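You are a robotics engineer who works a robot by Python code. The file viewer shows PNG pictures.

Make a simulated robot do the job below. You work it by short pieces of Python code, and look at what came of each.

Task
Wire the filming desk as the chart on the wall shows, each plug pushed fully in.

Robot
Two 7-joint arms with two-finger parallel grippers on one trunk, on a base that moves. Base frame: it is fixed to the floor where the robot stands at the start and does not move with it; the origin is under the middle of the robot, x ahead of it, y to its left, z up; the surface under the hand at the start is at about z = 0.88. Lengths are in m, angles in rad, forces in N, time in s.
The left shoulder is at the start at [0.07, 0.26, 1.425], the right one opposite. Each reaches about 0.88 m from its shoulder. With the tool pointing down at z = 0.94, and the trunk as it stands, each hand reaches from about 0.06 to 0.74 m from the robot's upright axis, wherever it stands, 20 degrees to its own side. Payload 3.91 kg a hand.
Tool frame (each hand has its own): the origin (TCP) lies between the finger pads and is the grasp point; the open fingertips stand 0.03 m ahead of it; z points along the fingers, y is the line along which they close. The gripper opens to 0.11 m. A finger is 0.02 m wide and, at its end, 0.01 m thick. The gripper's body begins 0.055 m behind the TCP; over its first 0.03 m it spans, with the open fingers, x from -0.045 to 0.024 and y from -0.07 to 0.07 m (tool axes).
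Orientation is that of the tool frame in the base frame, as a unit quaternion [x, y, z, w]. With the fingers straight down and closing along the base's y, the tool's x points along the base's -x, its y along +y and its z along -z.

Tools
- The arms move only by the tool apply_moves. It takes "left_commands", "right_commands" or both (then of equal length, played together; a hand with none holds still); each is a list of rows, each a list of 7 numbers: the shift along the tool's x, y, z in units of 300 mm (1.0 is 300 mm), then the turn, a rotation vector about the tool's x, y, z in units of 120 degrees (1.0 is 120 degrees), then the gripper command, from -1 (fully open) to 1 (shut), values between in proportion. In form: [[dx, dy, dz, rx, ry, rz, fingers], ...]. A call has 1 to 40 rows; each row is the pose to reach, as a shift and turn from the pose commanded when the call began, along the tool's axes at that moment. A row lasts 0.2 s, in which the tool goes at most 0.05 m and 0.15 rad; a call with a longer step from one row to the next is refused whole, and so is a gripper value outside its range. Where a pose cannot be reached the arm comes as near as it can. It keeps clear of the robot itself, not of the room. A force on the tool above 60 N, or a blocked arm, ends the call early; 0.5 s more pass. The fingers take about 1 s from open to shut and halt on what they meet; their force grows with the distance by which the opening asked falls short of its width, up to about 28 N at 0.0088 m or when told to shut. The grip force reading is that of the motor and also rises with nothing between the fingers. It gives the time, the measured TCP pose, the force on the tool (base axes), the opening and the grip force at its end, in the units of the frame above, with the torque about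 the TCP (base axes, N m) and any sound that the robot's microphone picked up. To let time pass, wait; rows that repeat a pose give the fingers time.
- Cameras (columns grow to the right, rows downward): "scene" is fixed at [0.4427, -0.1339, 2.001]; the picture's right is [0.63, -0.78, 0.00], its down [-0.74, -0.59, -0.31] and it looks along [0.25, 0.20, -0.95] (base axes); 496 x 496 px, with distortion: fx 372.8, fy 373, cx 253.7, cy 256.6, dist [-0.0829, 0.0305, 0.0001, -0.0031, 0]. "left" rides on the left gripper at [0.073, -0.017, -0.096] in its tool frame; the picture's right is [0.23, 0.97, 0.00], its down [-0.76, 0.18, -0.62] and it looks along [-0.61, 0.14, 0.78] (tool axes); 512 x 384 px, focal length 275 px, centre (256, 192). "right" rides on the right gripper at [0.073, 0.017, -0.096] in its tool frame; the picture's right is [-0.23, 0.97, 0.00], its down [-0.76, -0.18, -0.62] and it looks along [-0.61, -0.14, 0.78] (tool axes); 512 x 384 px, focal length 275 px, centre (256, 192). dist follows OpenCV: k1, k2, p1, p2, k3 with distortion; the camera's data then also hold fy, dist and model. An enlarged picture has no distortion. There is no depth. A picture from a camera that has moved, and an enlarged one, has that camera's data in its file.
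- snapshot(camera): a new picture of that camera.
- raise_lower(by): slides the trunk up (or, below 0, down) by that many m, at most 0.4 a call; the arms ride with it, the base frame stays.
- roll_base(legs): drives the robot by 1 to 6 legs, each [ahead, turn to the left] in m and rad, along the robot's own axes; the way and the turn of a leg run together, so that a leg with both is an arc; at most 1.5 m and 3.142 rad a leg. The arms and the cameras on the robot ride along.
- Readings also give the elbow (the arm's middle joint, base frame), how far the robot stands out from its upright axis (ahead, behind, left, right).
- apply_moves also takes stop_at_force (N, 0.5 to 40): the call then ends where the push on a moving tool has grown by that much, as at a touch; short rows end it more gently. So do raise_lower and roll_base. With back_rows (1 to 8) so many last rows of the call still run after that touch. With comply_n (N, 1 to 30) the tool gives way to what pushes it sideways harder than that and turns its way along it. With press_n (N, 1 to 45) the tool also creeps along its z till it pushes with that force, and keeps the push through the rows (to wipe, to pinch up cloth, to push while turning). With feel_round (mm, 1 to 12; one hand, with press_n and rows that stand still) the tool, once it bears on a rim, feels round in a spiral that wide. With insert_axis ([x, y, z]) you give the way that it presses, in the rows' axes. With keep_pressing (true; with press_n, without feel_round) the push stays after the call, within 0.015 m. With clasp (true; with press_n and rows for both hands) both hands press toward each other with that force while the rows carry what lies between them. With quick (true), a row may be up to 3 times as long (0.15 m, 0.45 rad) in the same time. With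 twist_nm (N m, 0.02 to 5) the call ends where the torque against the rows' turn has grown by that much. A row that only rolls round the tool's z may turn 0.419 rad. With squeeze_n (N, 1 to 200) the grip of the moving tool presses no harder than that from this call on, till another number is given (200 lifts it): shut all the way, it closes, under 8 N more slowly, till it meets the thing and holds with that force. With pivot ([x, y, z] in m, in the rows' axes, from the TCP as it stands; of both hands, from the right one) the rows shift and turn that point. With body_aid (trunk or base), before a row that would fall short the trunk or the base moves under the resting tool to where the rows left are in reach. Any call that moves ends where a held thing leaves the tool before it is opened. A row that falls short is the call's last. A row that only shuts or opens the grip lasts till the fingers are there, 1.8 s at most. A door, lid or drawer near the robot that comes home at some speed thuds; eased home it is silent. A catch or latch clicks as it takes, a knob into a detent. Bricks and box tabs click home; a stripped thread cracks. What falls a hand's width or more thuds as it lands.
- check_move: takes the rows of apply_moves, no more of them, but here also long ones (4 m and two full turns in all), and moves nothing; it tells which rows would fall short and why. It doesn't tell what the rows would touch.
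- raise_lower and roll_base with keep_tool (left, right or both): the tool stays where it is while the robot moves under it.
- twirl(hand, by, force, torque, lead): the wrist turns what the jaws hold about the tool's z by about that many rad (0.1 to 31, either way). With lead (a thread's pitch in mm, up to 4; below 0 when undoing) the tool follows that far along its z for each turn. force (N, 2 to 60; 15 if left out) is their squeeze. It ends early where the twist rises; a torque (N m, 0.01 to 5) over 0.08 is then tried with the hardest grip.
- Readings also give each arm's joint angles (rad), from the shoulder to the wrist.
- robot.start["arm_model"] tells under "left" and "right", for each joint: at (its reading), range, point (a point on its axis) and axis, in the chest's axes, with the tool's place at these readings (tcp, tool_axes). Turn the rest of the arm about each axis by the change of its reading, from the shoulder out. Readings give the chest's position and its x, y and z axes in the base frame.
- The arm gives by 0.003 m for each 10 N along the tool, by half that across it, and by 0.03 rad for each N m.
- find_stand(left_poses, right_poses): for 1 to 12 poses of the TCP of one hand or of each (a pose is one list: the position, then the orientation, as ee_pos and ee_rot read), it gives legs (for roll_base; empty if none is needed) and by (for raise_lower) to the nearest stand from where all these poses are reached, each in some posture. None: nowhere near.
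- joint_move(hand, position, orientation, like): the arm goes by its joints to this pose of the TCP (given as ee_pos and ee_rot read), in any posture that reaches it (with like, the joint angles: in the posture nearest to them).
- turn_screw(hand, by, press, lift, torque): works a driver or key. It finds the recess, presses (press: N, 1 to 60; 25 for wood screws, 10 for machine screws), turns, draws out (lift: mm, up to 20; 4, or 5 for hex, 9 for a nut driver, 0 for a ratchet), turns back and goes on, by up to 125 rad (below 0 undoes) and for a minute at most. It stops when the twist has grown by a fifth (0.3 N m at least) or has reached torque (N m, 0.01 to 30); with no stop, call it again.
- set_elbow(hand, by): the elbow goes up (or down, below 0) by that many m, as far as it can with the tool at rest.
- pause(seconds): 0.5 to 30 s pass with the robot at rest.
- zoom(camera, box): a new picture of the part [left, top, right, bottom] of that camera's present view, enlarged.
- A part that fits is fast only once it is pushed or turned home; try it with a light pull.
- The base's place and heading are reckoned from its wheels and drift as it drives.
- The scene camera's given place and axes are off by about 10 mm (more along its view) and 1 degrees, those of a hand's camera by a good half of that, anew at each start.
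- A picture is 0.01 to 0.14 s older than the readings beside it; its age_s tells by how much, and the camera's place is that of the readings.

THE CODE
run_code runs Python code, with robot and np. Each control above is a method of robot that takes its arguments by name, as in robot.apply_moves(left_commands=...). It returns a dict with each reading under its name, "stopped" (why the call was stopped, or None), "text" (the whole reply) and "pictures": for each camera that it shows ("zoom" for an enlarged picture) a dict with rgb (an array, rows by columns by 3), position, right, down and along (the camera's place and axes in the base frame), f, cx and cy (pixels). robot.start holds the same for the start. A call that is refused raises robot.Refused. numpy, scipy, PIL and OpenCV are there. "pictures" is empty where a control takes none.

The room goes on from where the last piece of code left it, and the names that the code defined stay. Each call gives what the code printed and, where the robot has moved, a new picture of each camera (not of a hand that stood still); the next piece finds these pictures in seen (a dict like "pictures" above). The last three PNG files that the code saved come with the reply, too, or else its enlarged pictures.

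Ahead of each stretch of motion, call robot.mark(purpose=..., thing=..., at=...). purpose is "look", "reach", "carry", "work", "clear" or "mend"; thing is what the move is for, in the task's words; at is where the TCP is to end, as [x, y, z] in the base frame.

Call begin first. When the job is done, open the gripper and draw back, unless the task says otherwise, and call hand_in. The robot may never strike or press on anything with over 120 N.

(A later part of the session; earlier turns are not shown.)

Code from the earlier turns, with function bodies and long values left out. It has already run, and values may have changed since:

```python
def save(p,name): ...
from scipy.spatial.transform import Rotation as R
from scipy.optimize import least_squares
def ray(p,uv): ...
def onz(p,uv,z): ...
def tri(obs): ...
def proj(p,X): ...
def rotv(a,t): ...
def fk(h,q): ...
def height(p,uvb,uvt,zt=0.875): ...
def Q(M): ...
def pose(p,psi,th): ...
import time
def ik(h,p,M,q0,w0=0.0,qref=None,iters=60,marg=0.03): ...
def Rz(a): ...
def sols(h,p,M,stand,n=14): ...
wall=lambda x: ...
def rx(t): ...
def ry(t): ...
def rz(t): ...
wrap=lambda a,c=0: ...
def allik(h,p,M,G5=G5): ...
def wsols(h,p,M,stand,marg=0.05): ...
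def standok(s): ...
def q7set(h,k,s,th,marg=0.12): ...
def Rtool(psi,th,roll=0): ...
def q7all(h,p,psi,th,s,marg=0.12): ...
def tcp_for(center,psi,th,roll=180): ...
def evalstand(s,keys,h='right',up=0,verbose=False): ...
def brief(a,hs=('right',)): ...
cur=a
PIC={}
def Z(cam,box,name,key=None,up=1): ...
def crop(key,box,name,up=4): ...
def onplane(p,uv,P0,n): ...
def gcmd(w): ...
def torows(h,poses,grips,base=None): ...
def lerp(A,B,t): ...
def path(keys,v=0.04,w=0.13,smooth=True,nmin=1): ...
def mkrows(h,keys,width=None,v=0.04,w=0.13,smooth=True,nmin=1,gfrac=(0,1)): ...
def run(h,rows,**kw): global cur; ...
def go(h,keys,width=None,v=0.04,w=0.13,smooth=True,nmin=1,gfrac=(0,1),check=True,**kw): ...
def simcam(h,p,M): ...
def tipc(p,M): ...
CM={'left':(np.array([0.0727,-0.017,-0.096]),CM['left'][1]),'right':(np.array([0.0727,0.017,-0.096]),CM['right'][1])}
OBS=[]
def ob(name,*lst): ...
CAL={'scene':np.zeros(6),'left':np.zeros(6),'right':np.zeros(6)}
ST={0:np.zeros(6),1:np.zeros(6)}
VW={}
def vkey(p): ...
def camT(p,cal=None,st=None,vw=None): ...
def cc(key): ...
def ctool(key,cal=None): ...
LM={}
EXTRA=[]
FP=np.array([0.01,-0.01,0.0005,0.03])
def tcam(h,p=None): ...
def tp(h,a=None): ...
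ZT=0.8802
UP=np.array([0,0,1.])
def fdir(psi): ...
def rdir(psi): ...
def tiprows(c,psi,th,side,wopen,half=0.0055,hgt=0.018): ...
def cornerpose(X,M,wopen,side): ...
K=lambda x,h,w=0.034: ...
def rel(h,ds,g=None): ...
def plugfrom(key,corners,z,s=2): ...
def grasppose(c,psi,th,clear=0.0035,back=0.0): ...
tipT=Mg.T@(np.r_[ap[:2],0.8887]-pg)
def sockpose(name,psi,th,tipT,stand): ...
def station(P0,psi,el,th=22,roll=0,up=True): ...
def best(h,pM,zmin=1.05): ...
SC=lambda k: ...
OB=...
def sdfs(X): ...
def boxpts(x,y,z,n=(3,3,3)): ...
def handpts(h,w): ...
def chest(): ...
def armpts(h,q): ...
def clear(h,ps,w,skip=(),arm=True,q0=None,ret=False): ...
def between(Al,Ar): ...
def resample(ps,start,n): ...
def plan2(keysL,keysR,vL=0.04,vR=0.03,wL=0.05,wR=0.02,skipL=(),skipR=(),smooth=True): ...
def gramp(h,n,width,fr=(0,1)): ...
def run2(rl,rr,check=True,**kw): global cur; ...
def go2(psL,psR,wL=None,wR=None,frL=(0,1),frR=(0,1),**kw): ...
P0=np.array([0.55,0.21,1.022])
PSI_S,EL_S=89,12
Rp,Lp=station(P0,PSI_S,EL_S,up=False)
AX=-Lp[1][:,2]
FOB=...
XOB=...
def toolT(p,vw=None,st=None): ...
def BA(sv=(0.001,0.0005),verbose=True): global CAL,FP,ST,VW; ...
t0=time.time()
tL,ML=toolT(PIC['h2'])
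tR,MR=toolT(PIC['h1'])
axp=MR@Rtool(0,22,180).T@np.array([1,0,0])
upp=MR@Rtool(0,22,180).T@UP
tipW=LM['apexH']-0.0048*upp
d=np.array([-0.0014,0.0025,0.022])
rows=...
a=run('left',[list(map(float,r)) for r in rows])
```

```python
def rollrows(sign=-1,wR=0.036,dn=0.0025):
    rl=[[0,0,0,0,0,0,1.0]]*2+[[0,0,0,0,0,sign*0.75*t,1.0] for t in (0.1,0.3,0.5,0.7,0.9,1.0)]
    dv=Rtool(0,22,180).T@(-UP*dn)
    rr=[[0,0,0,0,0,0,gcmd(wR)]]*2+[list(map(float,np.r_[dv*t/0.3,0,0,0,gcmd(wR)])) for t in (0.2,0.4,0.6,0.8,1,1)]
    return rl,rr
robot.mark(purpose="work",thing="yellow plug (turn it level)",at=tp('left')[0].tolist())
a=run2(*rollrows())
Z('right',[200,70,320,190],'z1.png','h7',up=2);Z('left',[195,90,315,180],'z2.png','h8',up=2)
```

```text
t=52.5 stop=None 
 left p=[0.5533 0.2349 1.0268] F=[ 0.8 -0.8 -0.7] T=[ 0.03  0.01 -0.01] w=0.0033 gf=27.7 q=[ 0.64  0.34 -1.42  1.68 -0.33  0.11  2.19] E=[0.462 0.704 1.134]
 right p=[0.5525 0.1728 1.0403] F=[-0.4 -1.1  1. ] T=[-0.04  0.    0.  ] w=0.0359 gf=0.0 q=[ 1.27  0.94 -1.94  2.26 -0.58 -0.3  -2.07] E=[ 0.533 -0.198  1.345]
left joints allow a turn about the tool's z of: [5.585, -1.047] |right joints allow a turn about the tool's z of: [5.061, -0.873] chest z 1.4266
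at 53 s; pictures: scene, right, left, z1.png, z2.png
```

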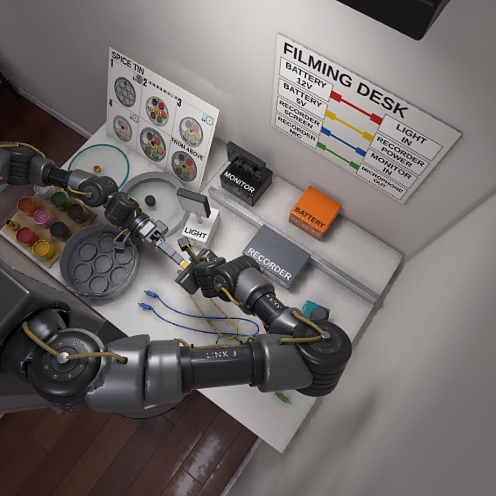

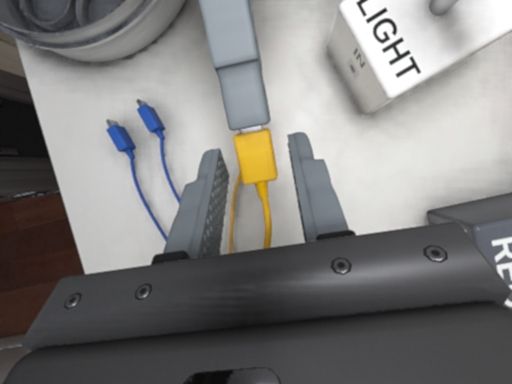

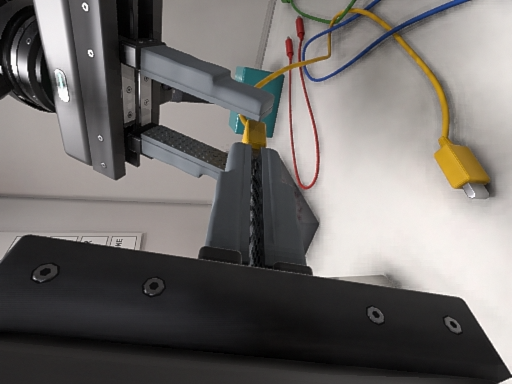

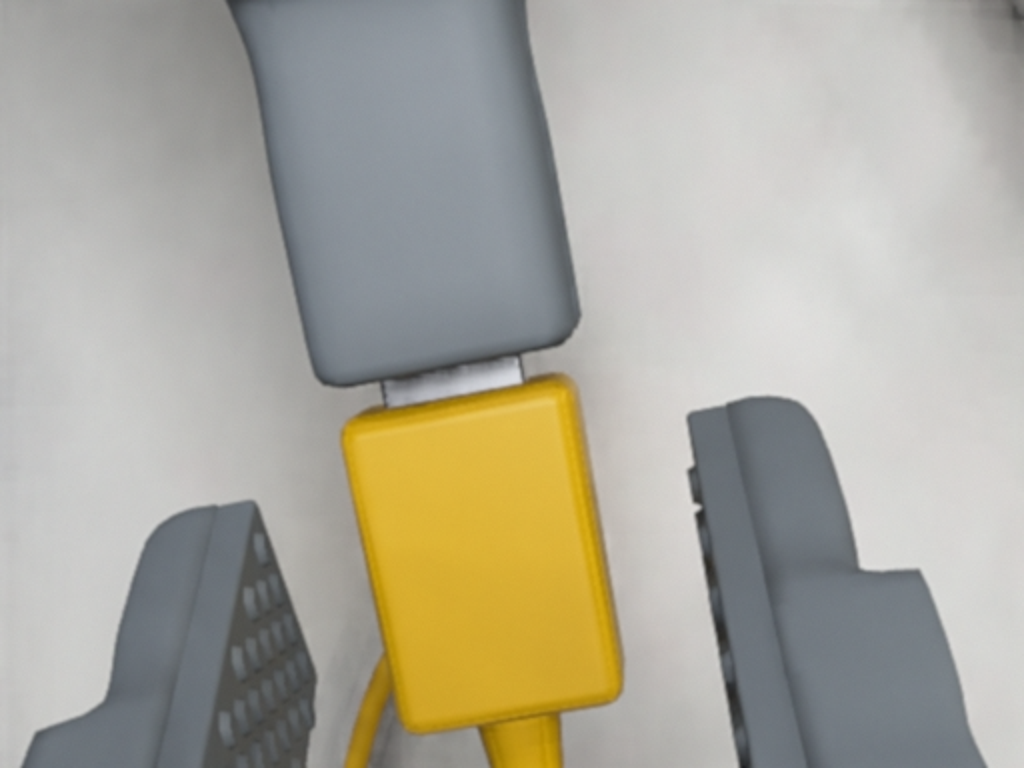

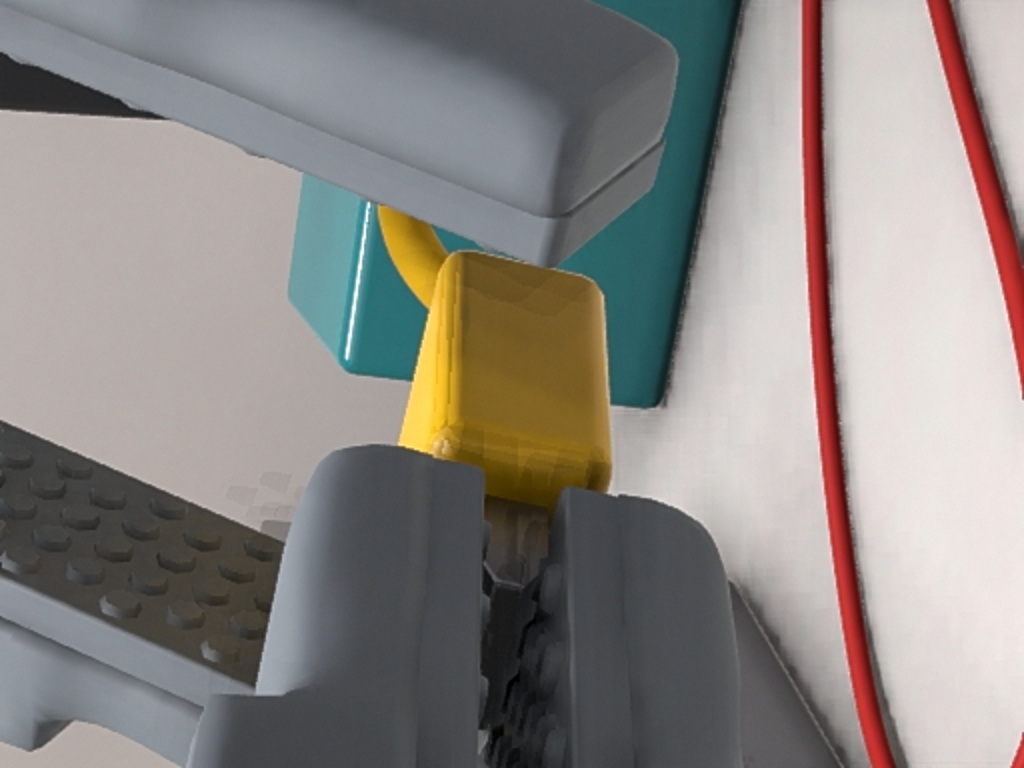

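```python
RP=Rtool(0,22,180)
def inhand(key,corners,hz,s=2,RPl=None):
    "top-face corners -> plug frame (ahead,left,up) relative to TCP, given height hz of that face"
    RPl=RP if RPl is None else RPl;ct=ctool(key)
    X=np.array([RPl@onplane(ct,np.array(uv)/s,RPl.T@(UP*hz),RPl.T@UP) for uv in corners]);return X
for hz in (-0.0225,-0.0205,-0.0185):
    X=inhand('h7',[(338,428),(574,368),(628,697),(405,738)],hz);print(hz,X.mean(0),np.linalg.norm(X[0]-X[1]),np.linalg.norm(X[2]-X[3]),np.linalg.norm(X[1]-X[2]))
print('old tip in plug frame',RP@tipT)
tL,ML=tcam('left');tR,MR=tcam('right');print('via left',RP@MR.T@(tL+ML@np.array([0,0,0.0239])-tR), 'axis',RP@MR.T@(-ML[:,2]),'normal',RP@MR.T@ML[:,1])
robot.mark(purpose="reach",thing="yellow plug (regrip on its narrow sides)",at=tR.tolist())
a=run('right',[[0,0,0,0,0,0,gcmd(0.024)],[0,0,0,0,0,0,1.0]]);brief(a,('left',))
Z('right',[200,70,320,190],'z1.png','h9',up=2);Z('left',[195,90,315,180],'z2.png','h10',up=2)
```

```text
-0.0225 [ 0.0114  0.     -0.0225] 0.020250992157873945 0.019884265834662143 0.028170145649436217
-0.0205 [ 0.0117 -0.0002 -0.0205] 0.019976272625118006 0.019614521212931633 0.027787997002587286
-0.0185 [ 0.012  -0.0004 -0.0185] 0.01970155309236207 0.019344776591201124 0.02740584835573835
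old tip in plug frame [ 0.0343  0.0001 -0.0276]
via left [ 0.0333 -0.0017 -0.0237] axis [ 0.9999 -0.0107 -0.0059] normal [-0.0059  0.0032 -1.    ]
t=53.5 stop=None 
 right p=[0.5523 0.173  1.0401] F=[ 0.   0.1 -0.6] T=[-0.05  0.04  0.04] w=0.0188 gf=27.7 q=[ 1.27  0.94 -1.94  2.26 -0.58 -0.3  -2.07] E=[ 0.532 -0.197  1.342]
right joints allow a turn about the tool's z of: [5.061, -0.873]
t=53.5 stop=None 
 left p=[0.5529 0.2353 1.0267] F=[-0.8 -0.6 -0.3] T=[ 0.03 -0.01 -0.02] w=0.0033 gf=28.3 q=[ 0.64  0.34 -1.42  1.69 -0.33  0.11  2.18] E=[0.465 0.707 1.136]
at 54 s; pictures: scene, right, z1.png, z2.png
```

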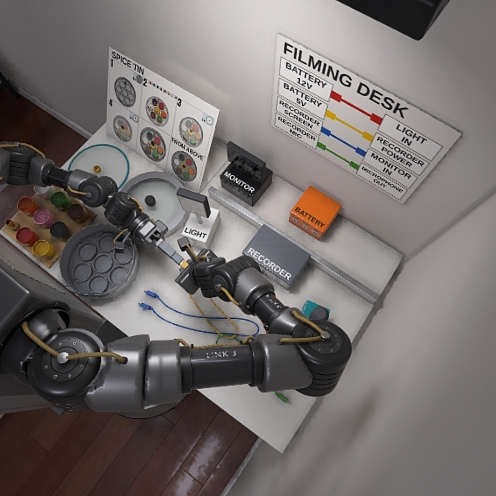

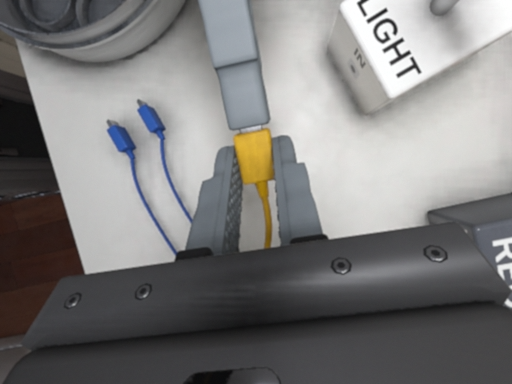

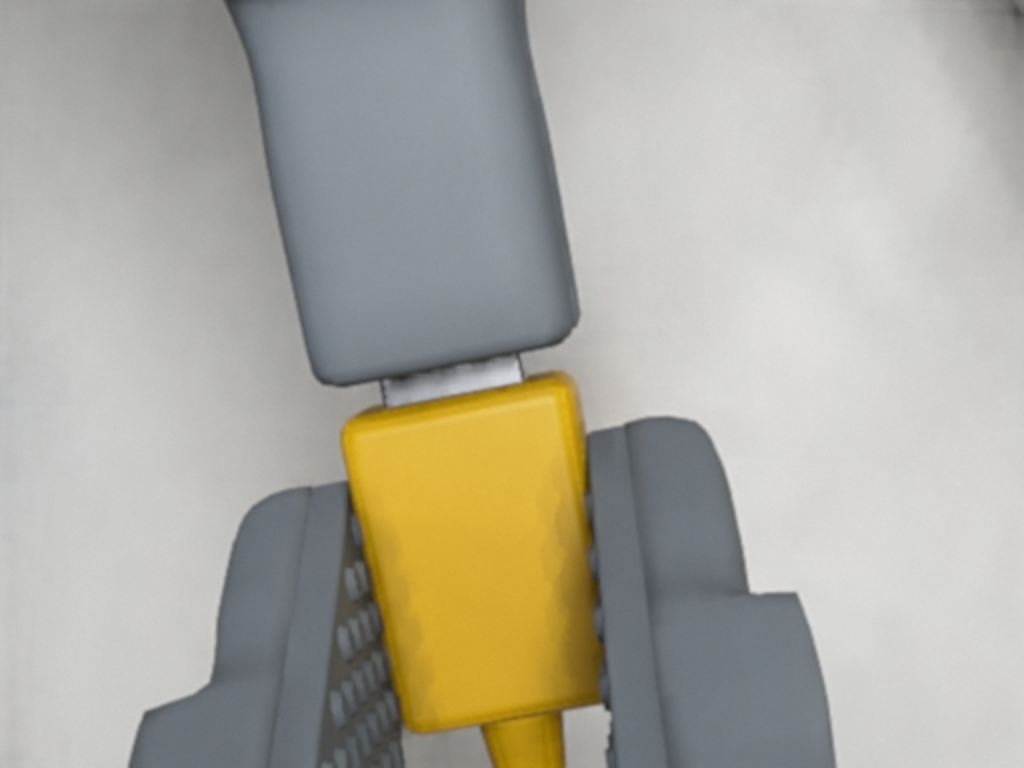

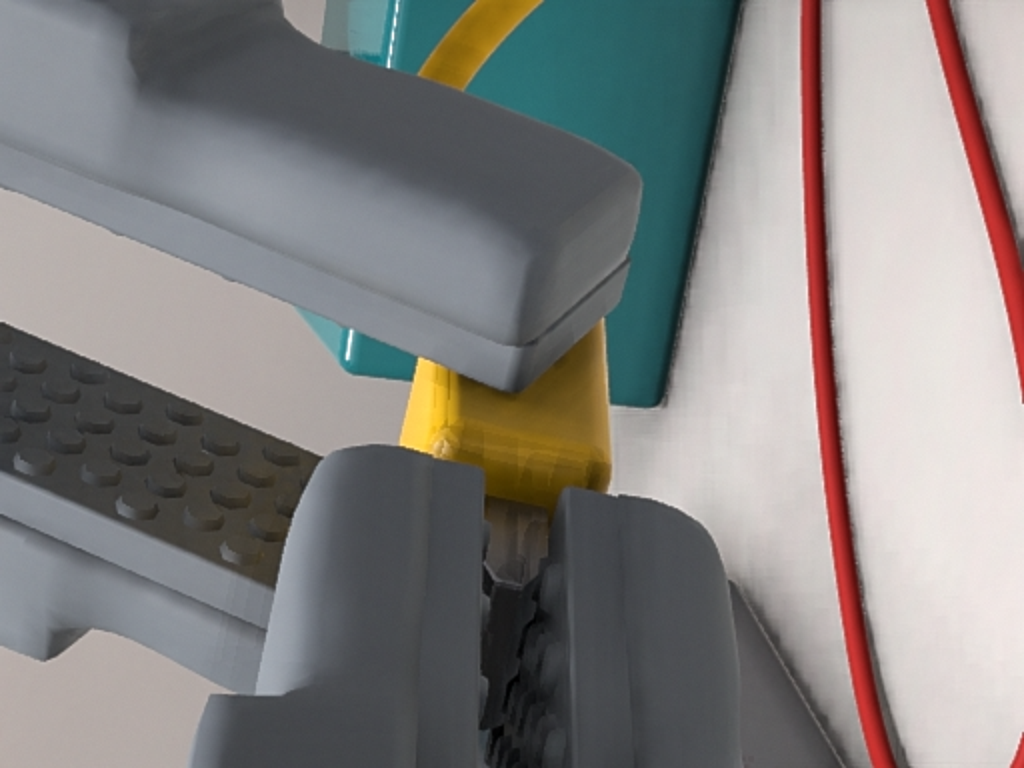

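```python
tipT=RP.T@np.array([0.0345,0,-0.0248])
ROLLED=tp('left')
Lwait=(Lp[0]+0.075*AX+UP*0.008+[0.002,0,0],Lp[1])
def leave(keysR,wR=0.02,skipR=(),vR=0.03):
    sl,sr=tp('left'),tp('right')
    psR=path([sr]+keysR,v=vR);psL=path([sl,(sl[0]+0.012*AX,sl[1]),Lwait],v=0.03,w=0.14,smooth=False)
    n=max(len(psR),len(psL));psR=resample(psR,sr,n);psL=resample(psL,sl,n)
    psR=[sr]+psR;psL=[sl]+psL
    Ar,_=clear('right',psR,wR,ret=True,skip=skipR);Al,_=clear('left',psL,0.02,ret=True);between(Al,Ar)
    return torows('left',psL,[gcmd(0.02)]*(n+1),base=sl),torows('right',psR,[1.0]*(n+1),base=sr),psR
T=sockpose('POWER',3.5,22,tipT,0.018)
rl,rr,ps=leave([(np.array([0.585,0.12,1.0]),Rtool(35,26,180)),(T[0]-0.012*fdir(3.5)+[0,0.003,0.008],Rtool(8,22,180)),T])
robot.mark(purpose="carry",thing="yellow plug to RECORDER POWER",at=T[0].tolist())
a=run2(rl,rr);print(1000*(tp('right')[0]-T[0]))
Z('right',[170,20,340,148],'z1.png','i1',up=2)
```

```text
right clear mm: rec 32(r13,p7) table 34(r13,p1) wall 42(r4,p173) light 86(r9,p7) head 92(r13,p147) | ikerr 0.0001 q [ 1.19  0.76 -1.99  2.01 -0.8  -0.87 -0.56] E [ 0.564 -0.147  1.304]
left clear mm: tin 33(r13,p164) light 39(r0,p73) head 40(r6,p73) lid 48(r13,p164) pole 79(r5,p73) | ikerr 0.0001 q [ 0.82  0.54 -1.66  1.84 -0.13  0.17  0.74] E [0.485 0.776 1.191]
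between arms mm [ 12.  25.  34.  46.  59.  72.  75.  78.  84.  95. 105. 119. 132. 138.]
t=57.2 stop=None 
 left p=[0.5528 0.3053 1.0506] F=[ 0.5  0.1 -0.2] T=[-0.01 -0.02 -0.03] w=0.0207 gf=0.2 q=[ 0.81  0.54 -1.64  1.85 -0.15  0.16  0.74] E=[0.483 0.779 1.189]
 right p=[0.6409 0.0851 0.9451] F=[ 0.6  0.7 -0.4] T=[-0.04 -0.02 -0.02] w=0.0188 gf=28.1 q=[ 1.19  0.76 -2.    2.02 -0.79 -0.88 -0.56] E=[ 0.561 -0.149  1.303]
left joints allow a turn about the tool's z of: [4.014, -2.443] |right joints allow a turn about the tool's z of: [3.665, -2.618] chest z 1.4258
[-0.2314 -1.5978 -0.4226]
at 57 s; pictures: scene, right, left, z1.png
```

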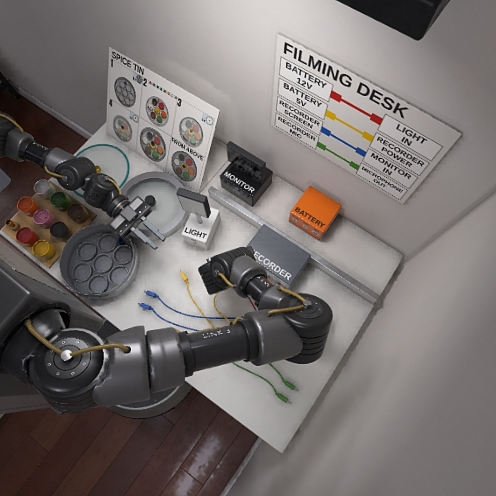

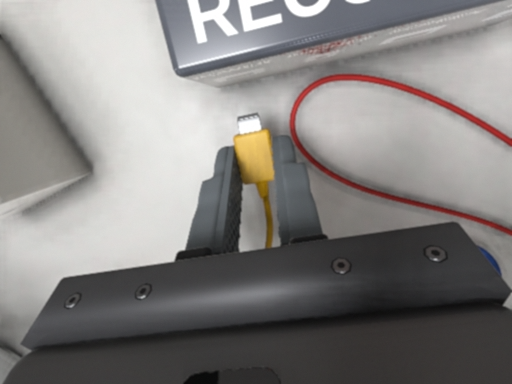

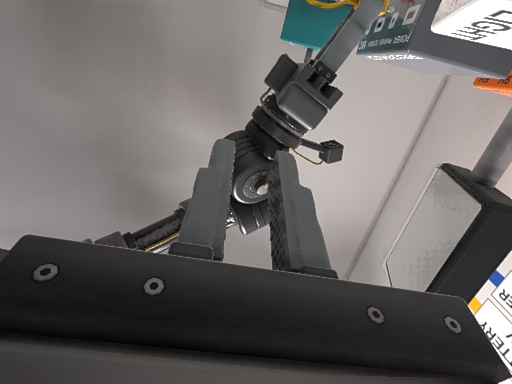

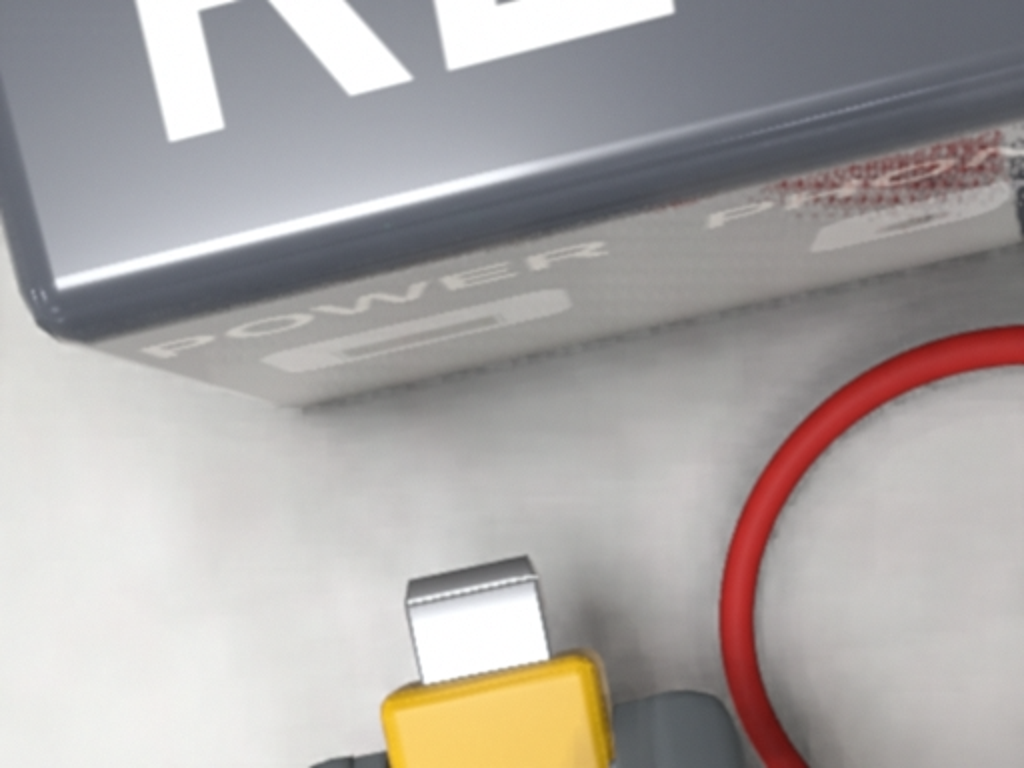

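```python
def align(key,sock_uv,tip_uv,zs,psi,s=2,hz=None):
    c=cc(key);X=onz(c,np.array(sock_uv)/s,zs);p,M=tcam('right',PIC[key]);p2,_=tp('right')
    zt=(p+M@tipT)[2];Tp=onz(c,np.array(tip_uv)/s,zt);d=X-Tp
    print('socket',X,'tip',Tp,'model tip',p+M@tipT,'| ahead %.4f right %.4f up(cam) %.4f up(avg) %.4f'%(d@fdir(psi),d@rdir(psi),d[2],zs-(p2+M@tipT)[2]))
    print(' axis',M@RP.T@[1,0,0],'roll',(M@RP.T@[0,1,0])[2])
    return d@fdir(psi),d@rdir(psi),zs-(p2+M@tipT)[2]
al=align('i1',(418,335),(468,568),0.9207,3.5)
Z('left',[335,0,435,75],'z1.png','i2',up=2)
```

```text
socket [0.6933 0.088  0.9207] tip [0.674  0.0867 0.9205] model tip [0.6741 0.0868 0.9205] | ahead 0.0194 right -0.0001 up(cam) 0.0002 up(avg) 0.0002
 axis [0.9981 0.0606 0.0067] roll 0.001820440704740424
at 57 s; pictures: z1.png
```

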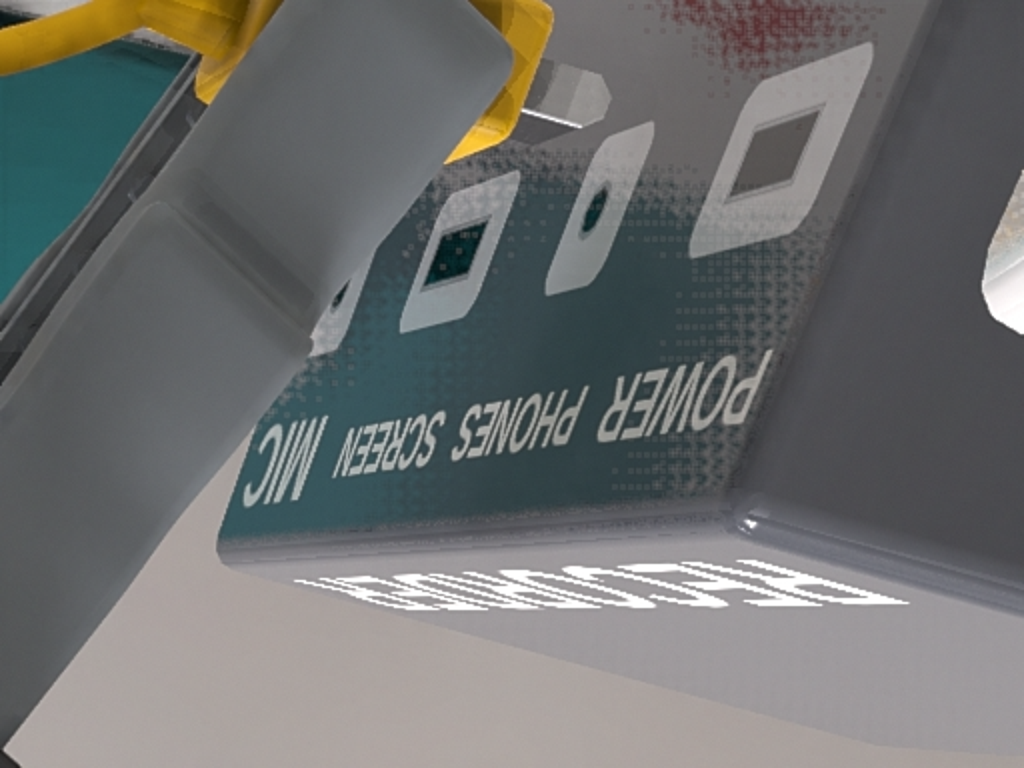

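```python
f=fdir(3.5);s=rdir(3.5);c=cc('i2');S0=np.array([0.6933,0.088,0.9207])
print(onplane(c,(776/2,153/2),S0,s),onplane(c,(609/2,97/2),S0-0.005*s,s))
def insert(ahead,right,up,psi,depth=0.009,extra=0.006,fmax=22,step=0.0012):
    f=fdir(psi);s=rdir(psi);lat=right*s+up*UP
    n=max(2,int(np.ceil((ahead-0.003)/0.005)))
    ds=[lat*min(1,(i+1)/2)+f*(ahead-0.003)*(i+1)/n for i in range(n)]+[lat+f*x for x in np.arange(ahead-0.0015,ahead+depth+extra+1e-6,step)]
    p,M=tp('right');a=run('right',rel('right',ds),stop_at_force=fmax);p2,_=tp('right')
    print('rows',len(ds),'travel past face %.4f'%((p2-p)@f-ahead),'right %.4f up %.4f'%((p2-p)@s,(p2-p)[2]));return a
robot.mark(purpose="work",thing="yellow plug into RECORDER POWER",at=(tp('right')[0]+f*0.0284).tolist())
a=insert(0.0194,-0.0001,0.0002,3.5,fmax=18)
Z('right',[190,50,320,148],'z1.png','i3',up=2);Z('left',[345,0,445,75],'z2.png','i4',up=2)
```

```text
[0.6941 0.0881 0.9212] [0.6741 0.0918 0.9217]
t=61.3 stop=None 
 right p=[0.67   0.0884 0.945 ] F=[-8.7  0.1  0.2] T=[-0.02  0.25 -0.01] w=0.0188 gf=27.9 q=[ 1.22  0.74 -1.97  1.92 -0.81 -0.79 -0.58] E=[ 0.572 -0.139  1.308]
right joints allow a turn about the tool's z of: [3.84, -2.618] |heard: snap
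rows 18 travel past face 0.0101 right -0.0012 up 0.0003
at 61 s; pictures: scene, right, z1.png, z2.png
```

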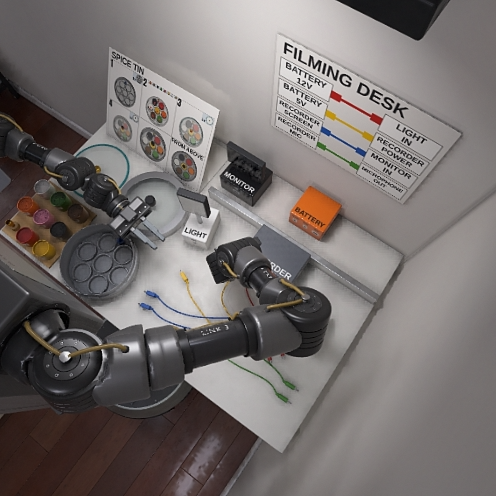

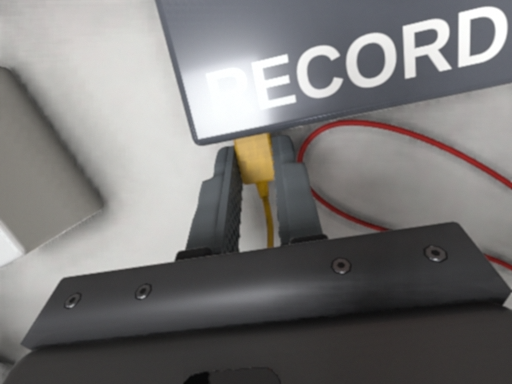

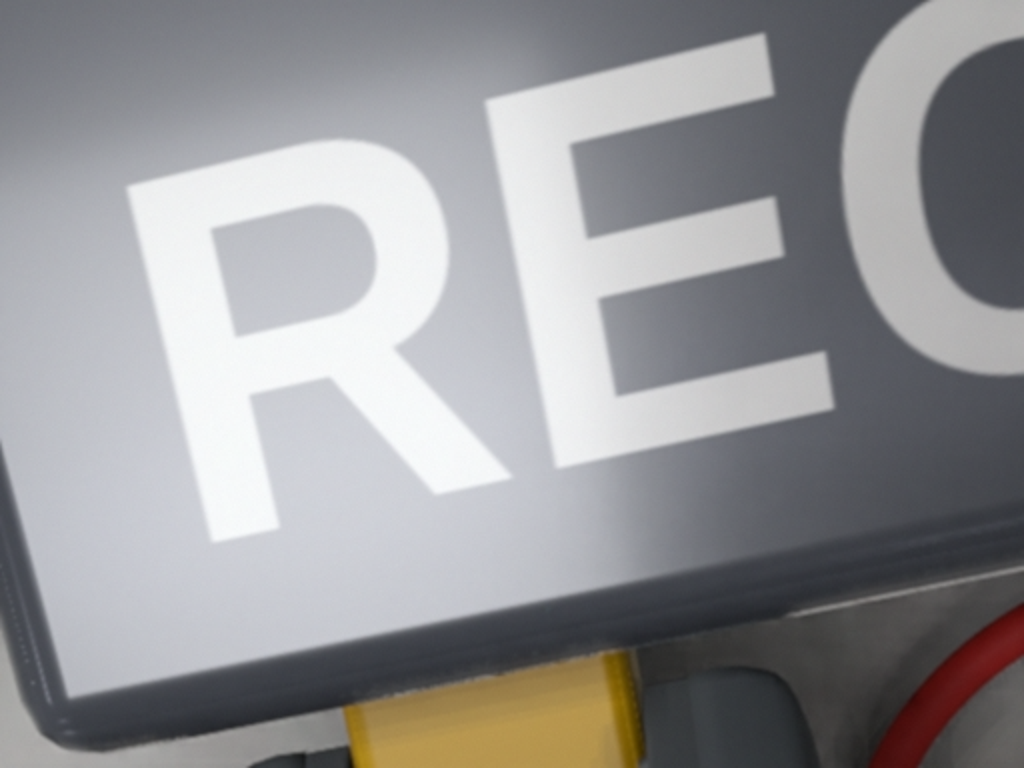

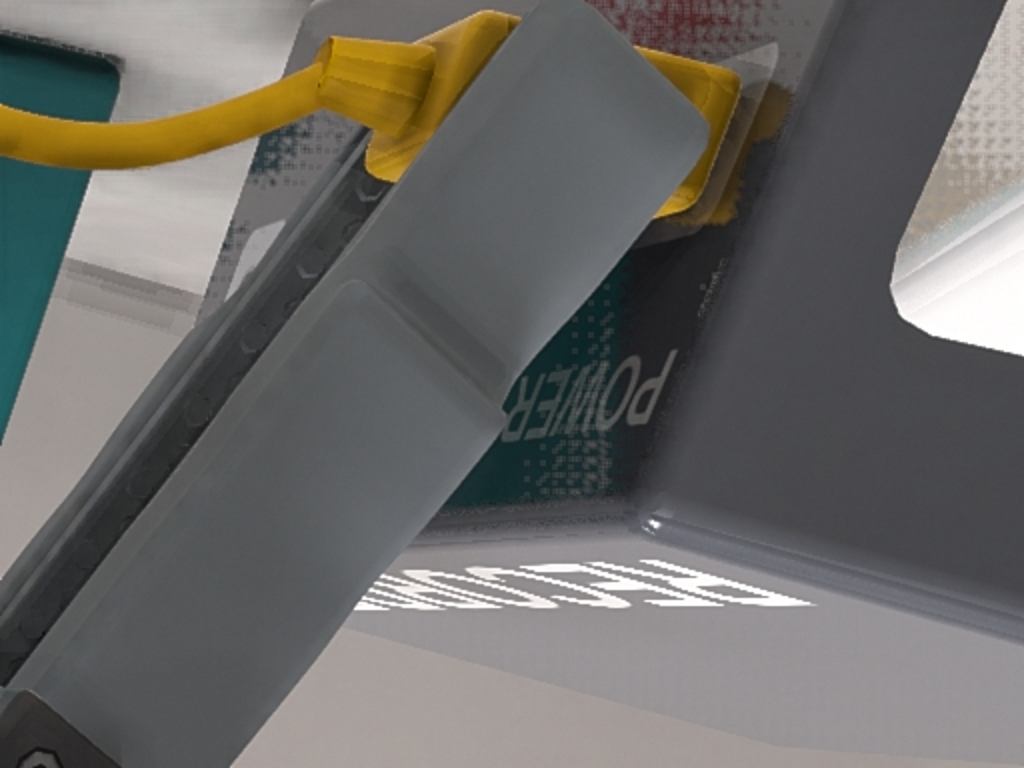

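```python
def pull(psi,k=1.8,want=2.5,h='right'):
    f=fdir(psi);F=-np.array(cur[h+'_contact_force'])@f;p,_=tp(h)
    d=(F+want)/k/1000
    a=run(h,rel(h,[-f*d*0.5,-f*d,-f*d,-f*d,-f*d]));p2,_=tp(h)
    print('commanded back %.4f moved %.4f pull %.1f N'%(d,(p2-p)@f,np.array(a[h+'_contact_force'])@f));return a
robot.mark(purpose="work",thing="yellow plug (light pull to check)",at=tp('right')[0].tolist())
a=pull(3.5)
Z('left',[345,0,445,75],'z2.png','i5',up=2)
```

```text
t=62.4 stop=None 
 right p=[0.6697 0.0885 0.9446] F=[ 2.7 -0.5 -0.3] T=[-0.01  0.05  0.  ] w=0.0188 gf=27.8 q=[ 1.21  0.74 -1.97  1.94 -0.8  -0.81 -0.59] E=[ 0.568 -0.143  1.309]
right joints allow a turn about the tool's z of: [3.84, -2.618]
commanded back 0.0062 moved 0.0001 pull 2.7 N
at 62 s; pictures: scene, z2.png
```

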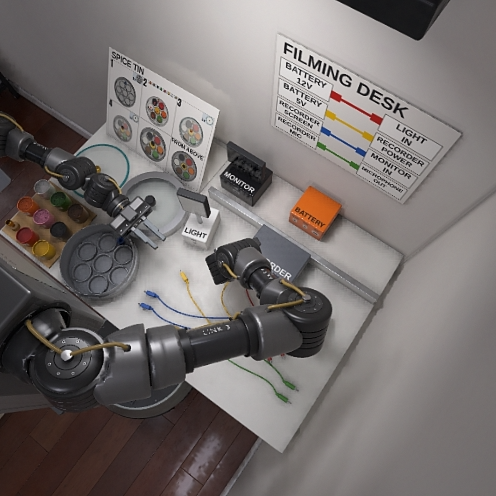

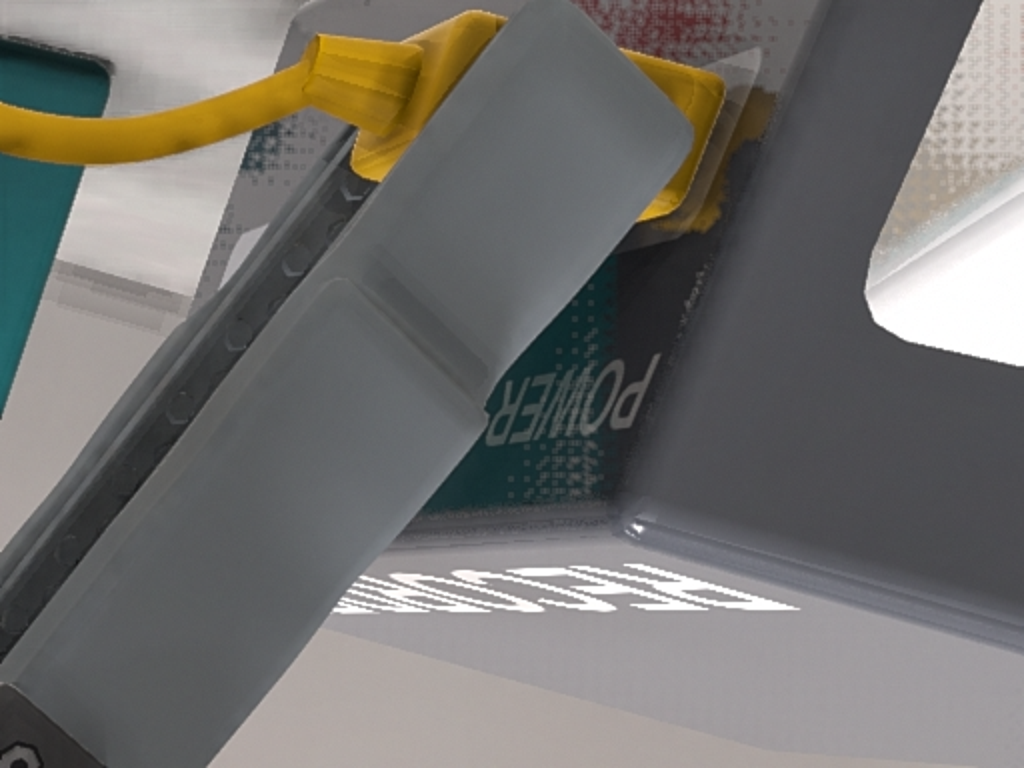

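```python
def still(h,w):
    return clear(h,[tp(h)],w,ret=True)[0]
def release_to(keys,wopen,wend,v=0.04,lift=0.04,skip=()):
    p,M=tp('right');up1=(p-M[:,2]*lift*0.6+UP*lift*0.4,M)
    ps=[(p,M)]+path([(p,M),up1]+keys,v=v)
    Ar,_=clear('right',ps,max(wopen,wend),ret=True,skip=skip);between(still('left',0.02),Ar)
    n=len(ps);gs=[gcmd(wopen)]*3+[gcmd(wopen+(wend-wopen)*(i+1)/(n-3)) for i in range(n-3)]
    return torows('right',ps,gs,base=(p,M)),ps
def dorows(h,rows,target=None,**kw):
    c=robot.check_move(**{h+'_commands':rows})
    if 'every row is in reach' not in c['text']:
        print('NOT MOVED:',c['text']);return None
    a=run(h,rows,**kw)
    if target is not None:
        p,M=tp(h);print(' err mm',1000*(p-target[0]),'rot',R.from_matrix(M@target[1].T).as_rotvec())
    return a
G=grasppose(LM['b1top'],108,22,clear=0.032)
rows,ps=release_to([(np.array([0.52,0.15,0.99]),Rtool(75,22,180)),G],0.032,0.03)
robot.mark(purpose="reach",thing="blue plug",at=G[0].tolist())
a=dorows('right',rows,G)
Z('right',[180,80,340,200],'z1.png','j1',up=2)
```

```text
right clear mm: rec 3(r0,p5) table 32(r16,p1) tin 51(r16,p35) wall 65(r8,p173) head 78(r0,p147) | ikerr 0.0000 q [ 1.08  0.49 -2.07  2.2  -0.73 -0.66 -2.04] E [ 0.589 -0.06   1.248]
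left clear mm: tin 35(r0,p164) lid 50(r0,p164) head 63(r0,p73) table 90(r0,p164) light 95(r0,p55) | ikerr 0.0000 q [ 0.81  0.54 -1.64  1.85 -0.15  0.16  0.75] E [0.485 0.777 1.189]
between arms mm [141. 136. 133. 129. 119. 113. 111. 109. 109. 103.  94.  83.  61.  42.  38.  46.  42.]
t=66.7 stop=None 
 right p=[0.439  0.2447 0.9451] F=[ 0.8 -0.3 -0.1] T=[-0.01 -0.01  0.  ] w=0.0310 gf=0.0 q=[ 1.08  0.48 -2.06  2.21 -0.74 -0.67 -2.02] E=[ 0.588 -0.056  1.248]
right joints allow a turn about the tool's z of: [5.061, -0.873]
 err mm [-2.8055  0.041   1.7332] rot [-0.0022 -0.0005  0.0026]
at 67 s; pictures: scene, right, z1.png
```

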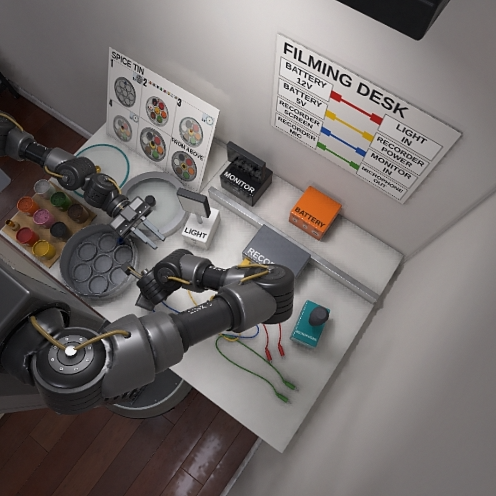

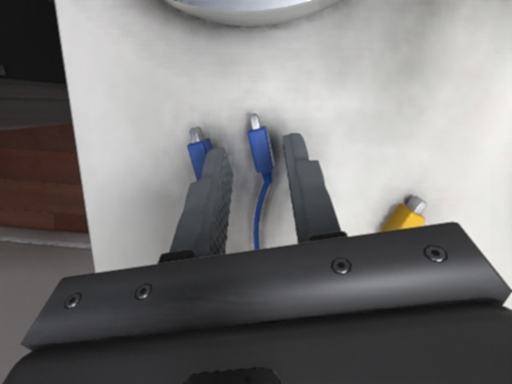

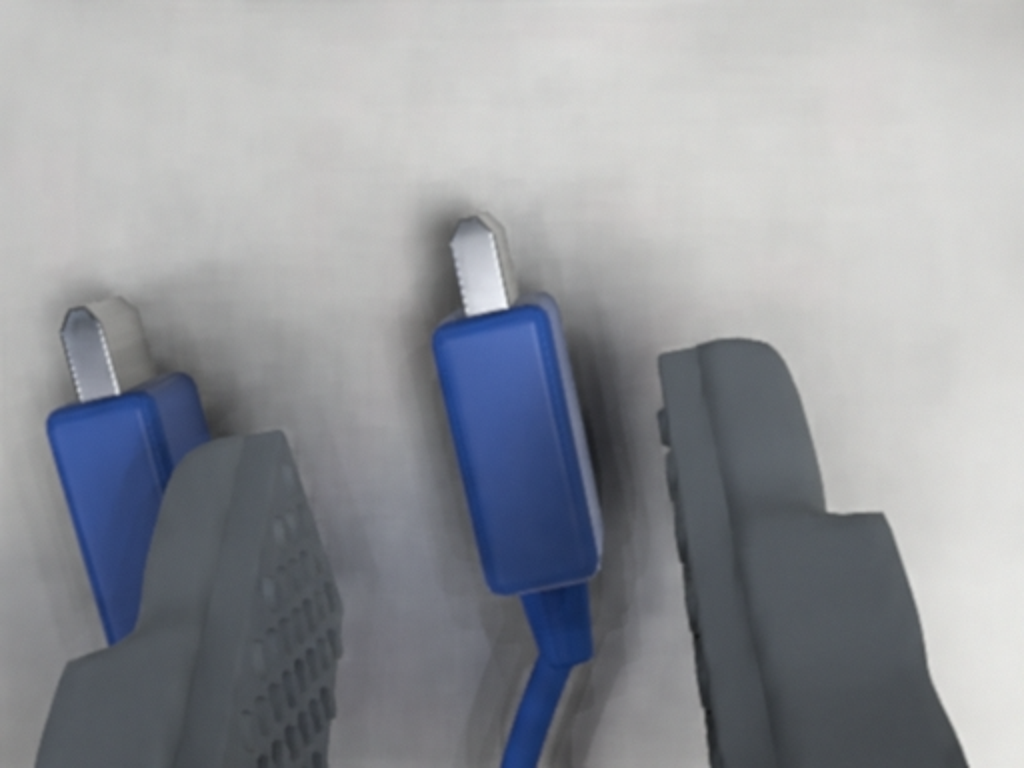

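```python
c,psi=plugfrom('j1',[(430,328),(548,301),(596,578),(491,599)],0.8992)
def grasp(c,psi,th,thing,clear_=0.003,back=0.0,wpre=0.022):
    G=grasppose(c,psi,th,clear=clear_,back=back)
    robot.mark(purpose="reach",thing=thing,at=G[0].tolist())
    p,M=tp('right');mid=(np.r_[G[0][:2],G[0][2]+min(0.015,(p[2]-G[0][2])*0.55)],G[1])
    rows,ps=mkrows('right',[mid,G],width=wpre,v=0.012,gfrac=(0.3,1))
    rows+=[rows[-1][:6]+[1.0]]
    return dorows('right',rows,G)
a=grasp(c,psi,22,"blue plug")
Z('right',[200,90,340,195],'z1.png','j2',up=2)
```

```text
centre [0.4365 0.2545 0.8992] len 0.027297621135457625 wid 0.011598652092141044 psi 107.96732584159025
t=68.6 stop=None 
 right p=[0.4422 0.2432 0.9146] F=[ 0.3  0.7 -0.2] T=[ 0.   -0.02 -0.02] w=0.0108 gf=28.1 q=[ 1.01  0.5  -2.06  2.11 -0.67 -0.65 -2.15] E=[ 0.577 -0.063  1.229]
right joints allow a turn about the tool's z of: [5.236, -0.873]
 err mm [ 1.7116 -1.0103 -0.9461] rot [-0.0024  0.0006  0.0028]
at 69 s; pictures: scene, right, z1.png
```

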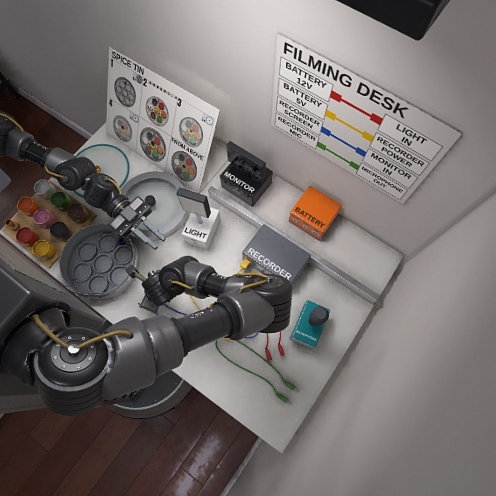

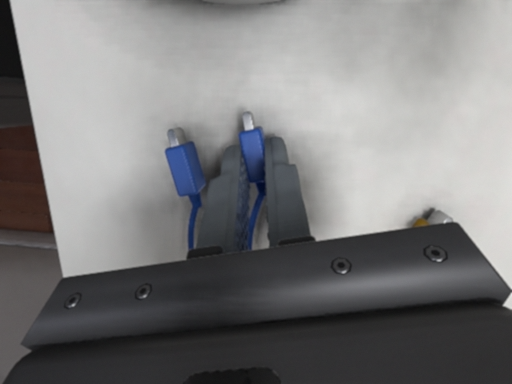

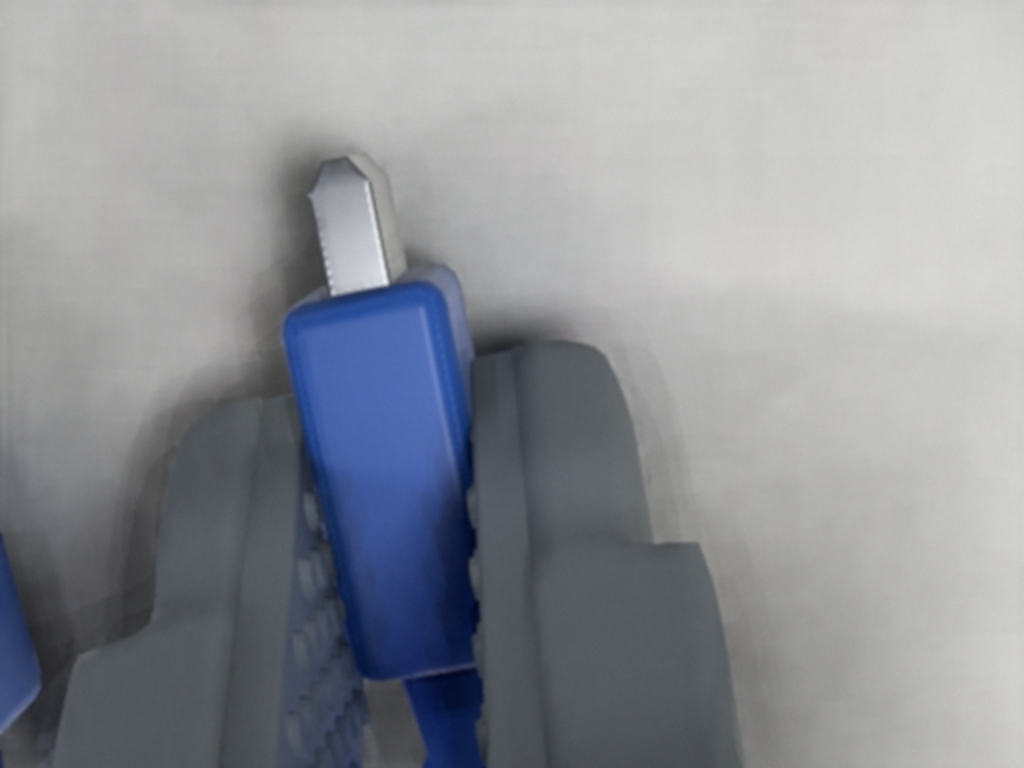

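```python
def settip(key,uv,zaxis,dz,s=2):
    global tipT
    pg,Mg=tcam('right',PIC[key]);pa,_=tp('right');ap=onz(cc(key),np.array(uv)/s,zaxis+dz)
    v=np.r_[ap[:2],zaxis]-pg;v[2]=zaxis-pa[2];tipT=Mg.T@v;print('tip in plug frame',Rtool(0,np.degrees(np.arccos(-Mg[2,2])),180)@tipT,'tilt',np.degrees(np.arccos(-Mg[2,2])))
settip('j2',(335,160),ZT+0.0107,0.0058)
def to_station(viaR,thing):
    Rp,Lp_=station(P0,PSI_S,EL_S,up=False);Lpre=(Lp_[0]+0.016*AX,Lp_[1])
    sl,sr=tp('left'),tp('right')
    psR=path([sr]+viaR+[Rp],v=0.03);n=len(psR)
    psL=[lerp(sl,Lpre,float(np.clip((i+1-(n-4))/4,0,1))) for i in range(n)]
    Ar,_=clear('right',psR,0.012,ret=True);Al,_=clear('left',psL,0.02,ret=True);between(Al,Ar)
    robot.mark(purpose="carry",thing=thing+" (to the left hand, to turn it level)",at=Rp[0].tolist())
    return go2(psL,psR)
p,M=tp('right')
a=to_station([(p+[0.01,-0.03,0.05],Rtool(104,25,180)),(np.array([0.52,0.17,1.03]),Rtool(94,31,180))],"blue plug")
Z('right',[190,60,330,200],'z1.png','j3',up=2);Z('left',[195,90,315,180],'z2.png','j4',up=2)
```

```text
tip in plug frame [ 0.0359 -0.0005 -0.0228] tilt 21.884823218625822
right clear mm: table 13(r0,p31) wall 48(r7,p173) tin 60(r0,p35) caps 83(r0,p173) head 103(r7,p163) | ikerr 0.0000 q [ 1.26  0.95 -1.94  2.27 -0.58 -0.31 -2.06] E [ 0.529 -0.199  1.34 ]
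left clear mm: tin 19(r7,p164) lid 37(r7,p164) head 50(r6,p73) table 68(r7,p164) light 68(r7,p163) | ikerr 0.0000 q [ 0.78  0.38 -1.66  1.73 -0.11  0.12  0.72] E [0.494 0.723 1.166]
between arms mm [52. 53. 56. 63. 69. 55. 41. 26.]
t=70.8 stop=None 
 left p=[0.5499 0.2485 1.0283] F=[-0.9  0.4  0. ] T=[ 0.    0.   -0.01] w=0.0207 gf=0.1 q=[ 0.78  0.38 -1.68  1.73 -0.1   0.13  0.72] E=[0.494 0.724 1.168]
 right p=[0.5481 0.1702 1.0378] F=[-0.1  0.4  0.4] T=[-0.03  0.03  0.02] w=0.0108 gf=28.4 q=[ 1.27  0.94 -1.95  2.26 -0.57 -0.3  -2.06] E=[ 0.53  -0.198  1.342]
left joints allow a turn about the tool's z of: [4.014, -2.618] |right joints allow a turn about the tool's z of: [5.061, -0.873] chest z 1.4257
left err mm [-0.555  -0.0242 -1.3112] rot [-0.0044  0.0013  0.0011]
right err mm [-0.1659 -1.0485  0.2967] rot [0.001  0.0034 0.0014]
at 71 s; pictures: scene, right, left, z1.png, z2.png
```

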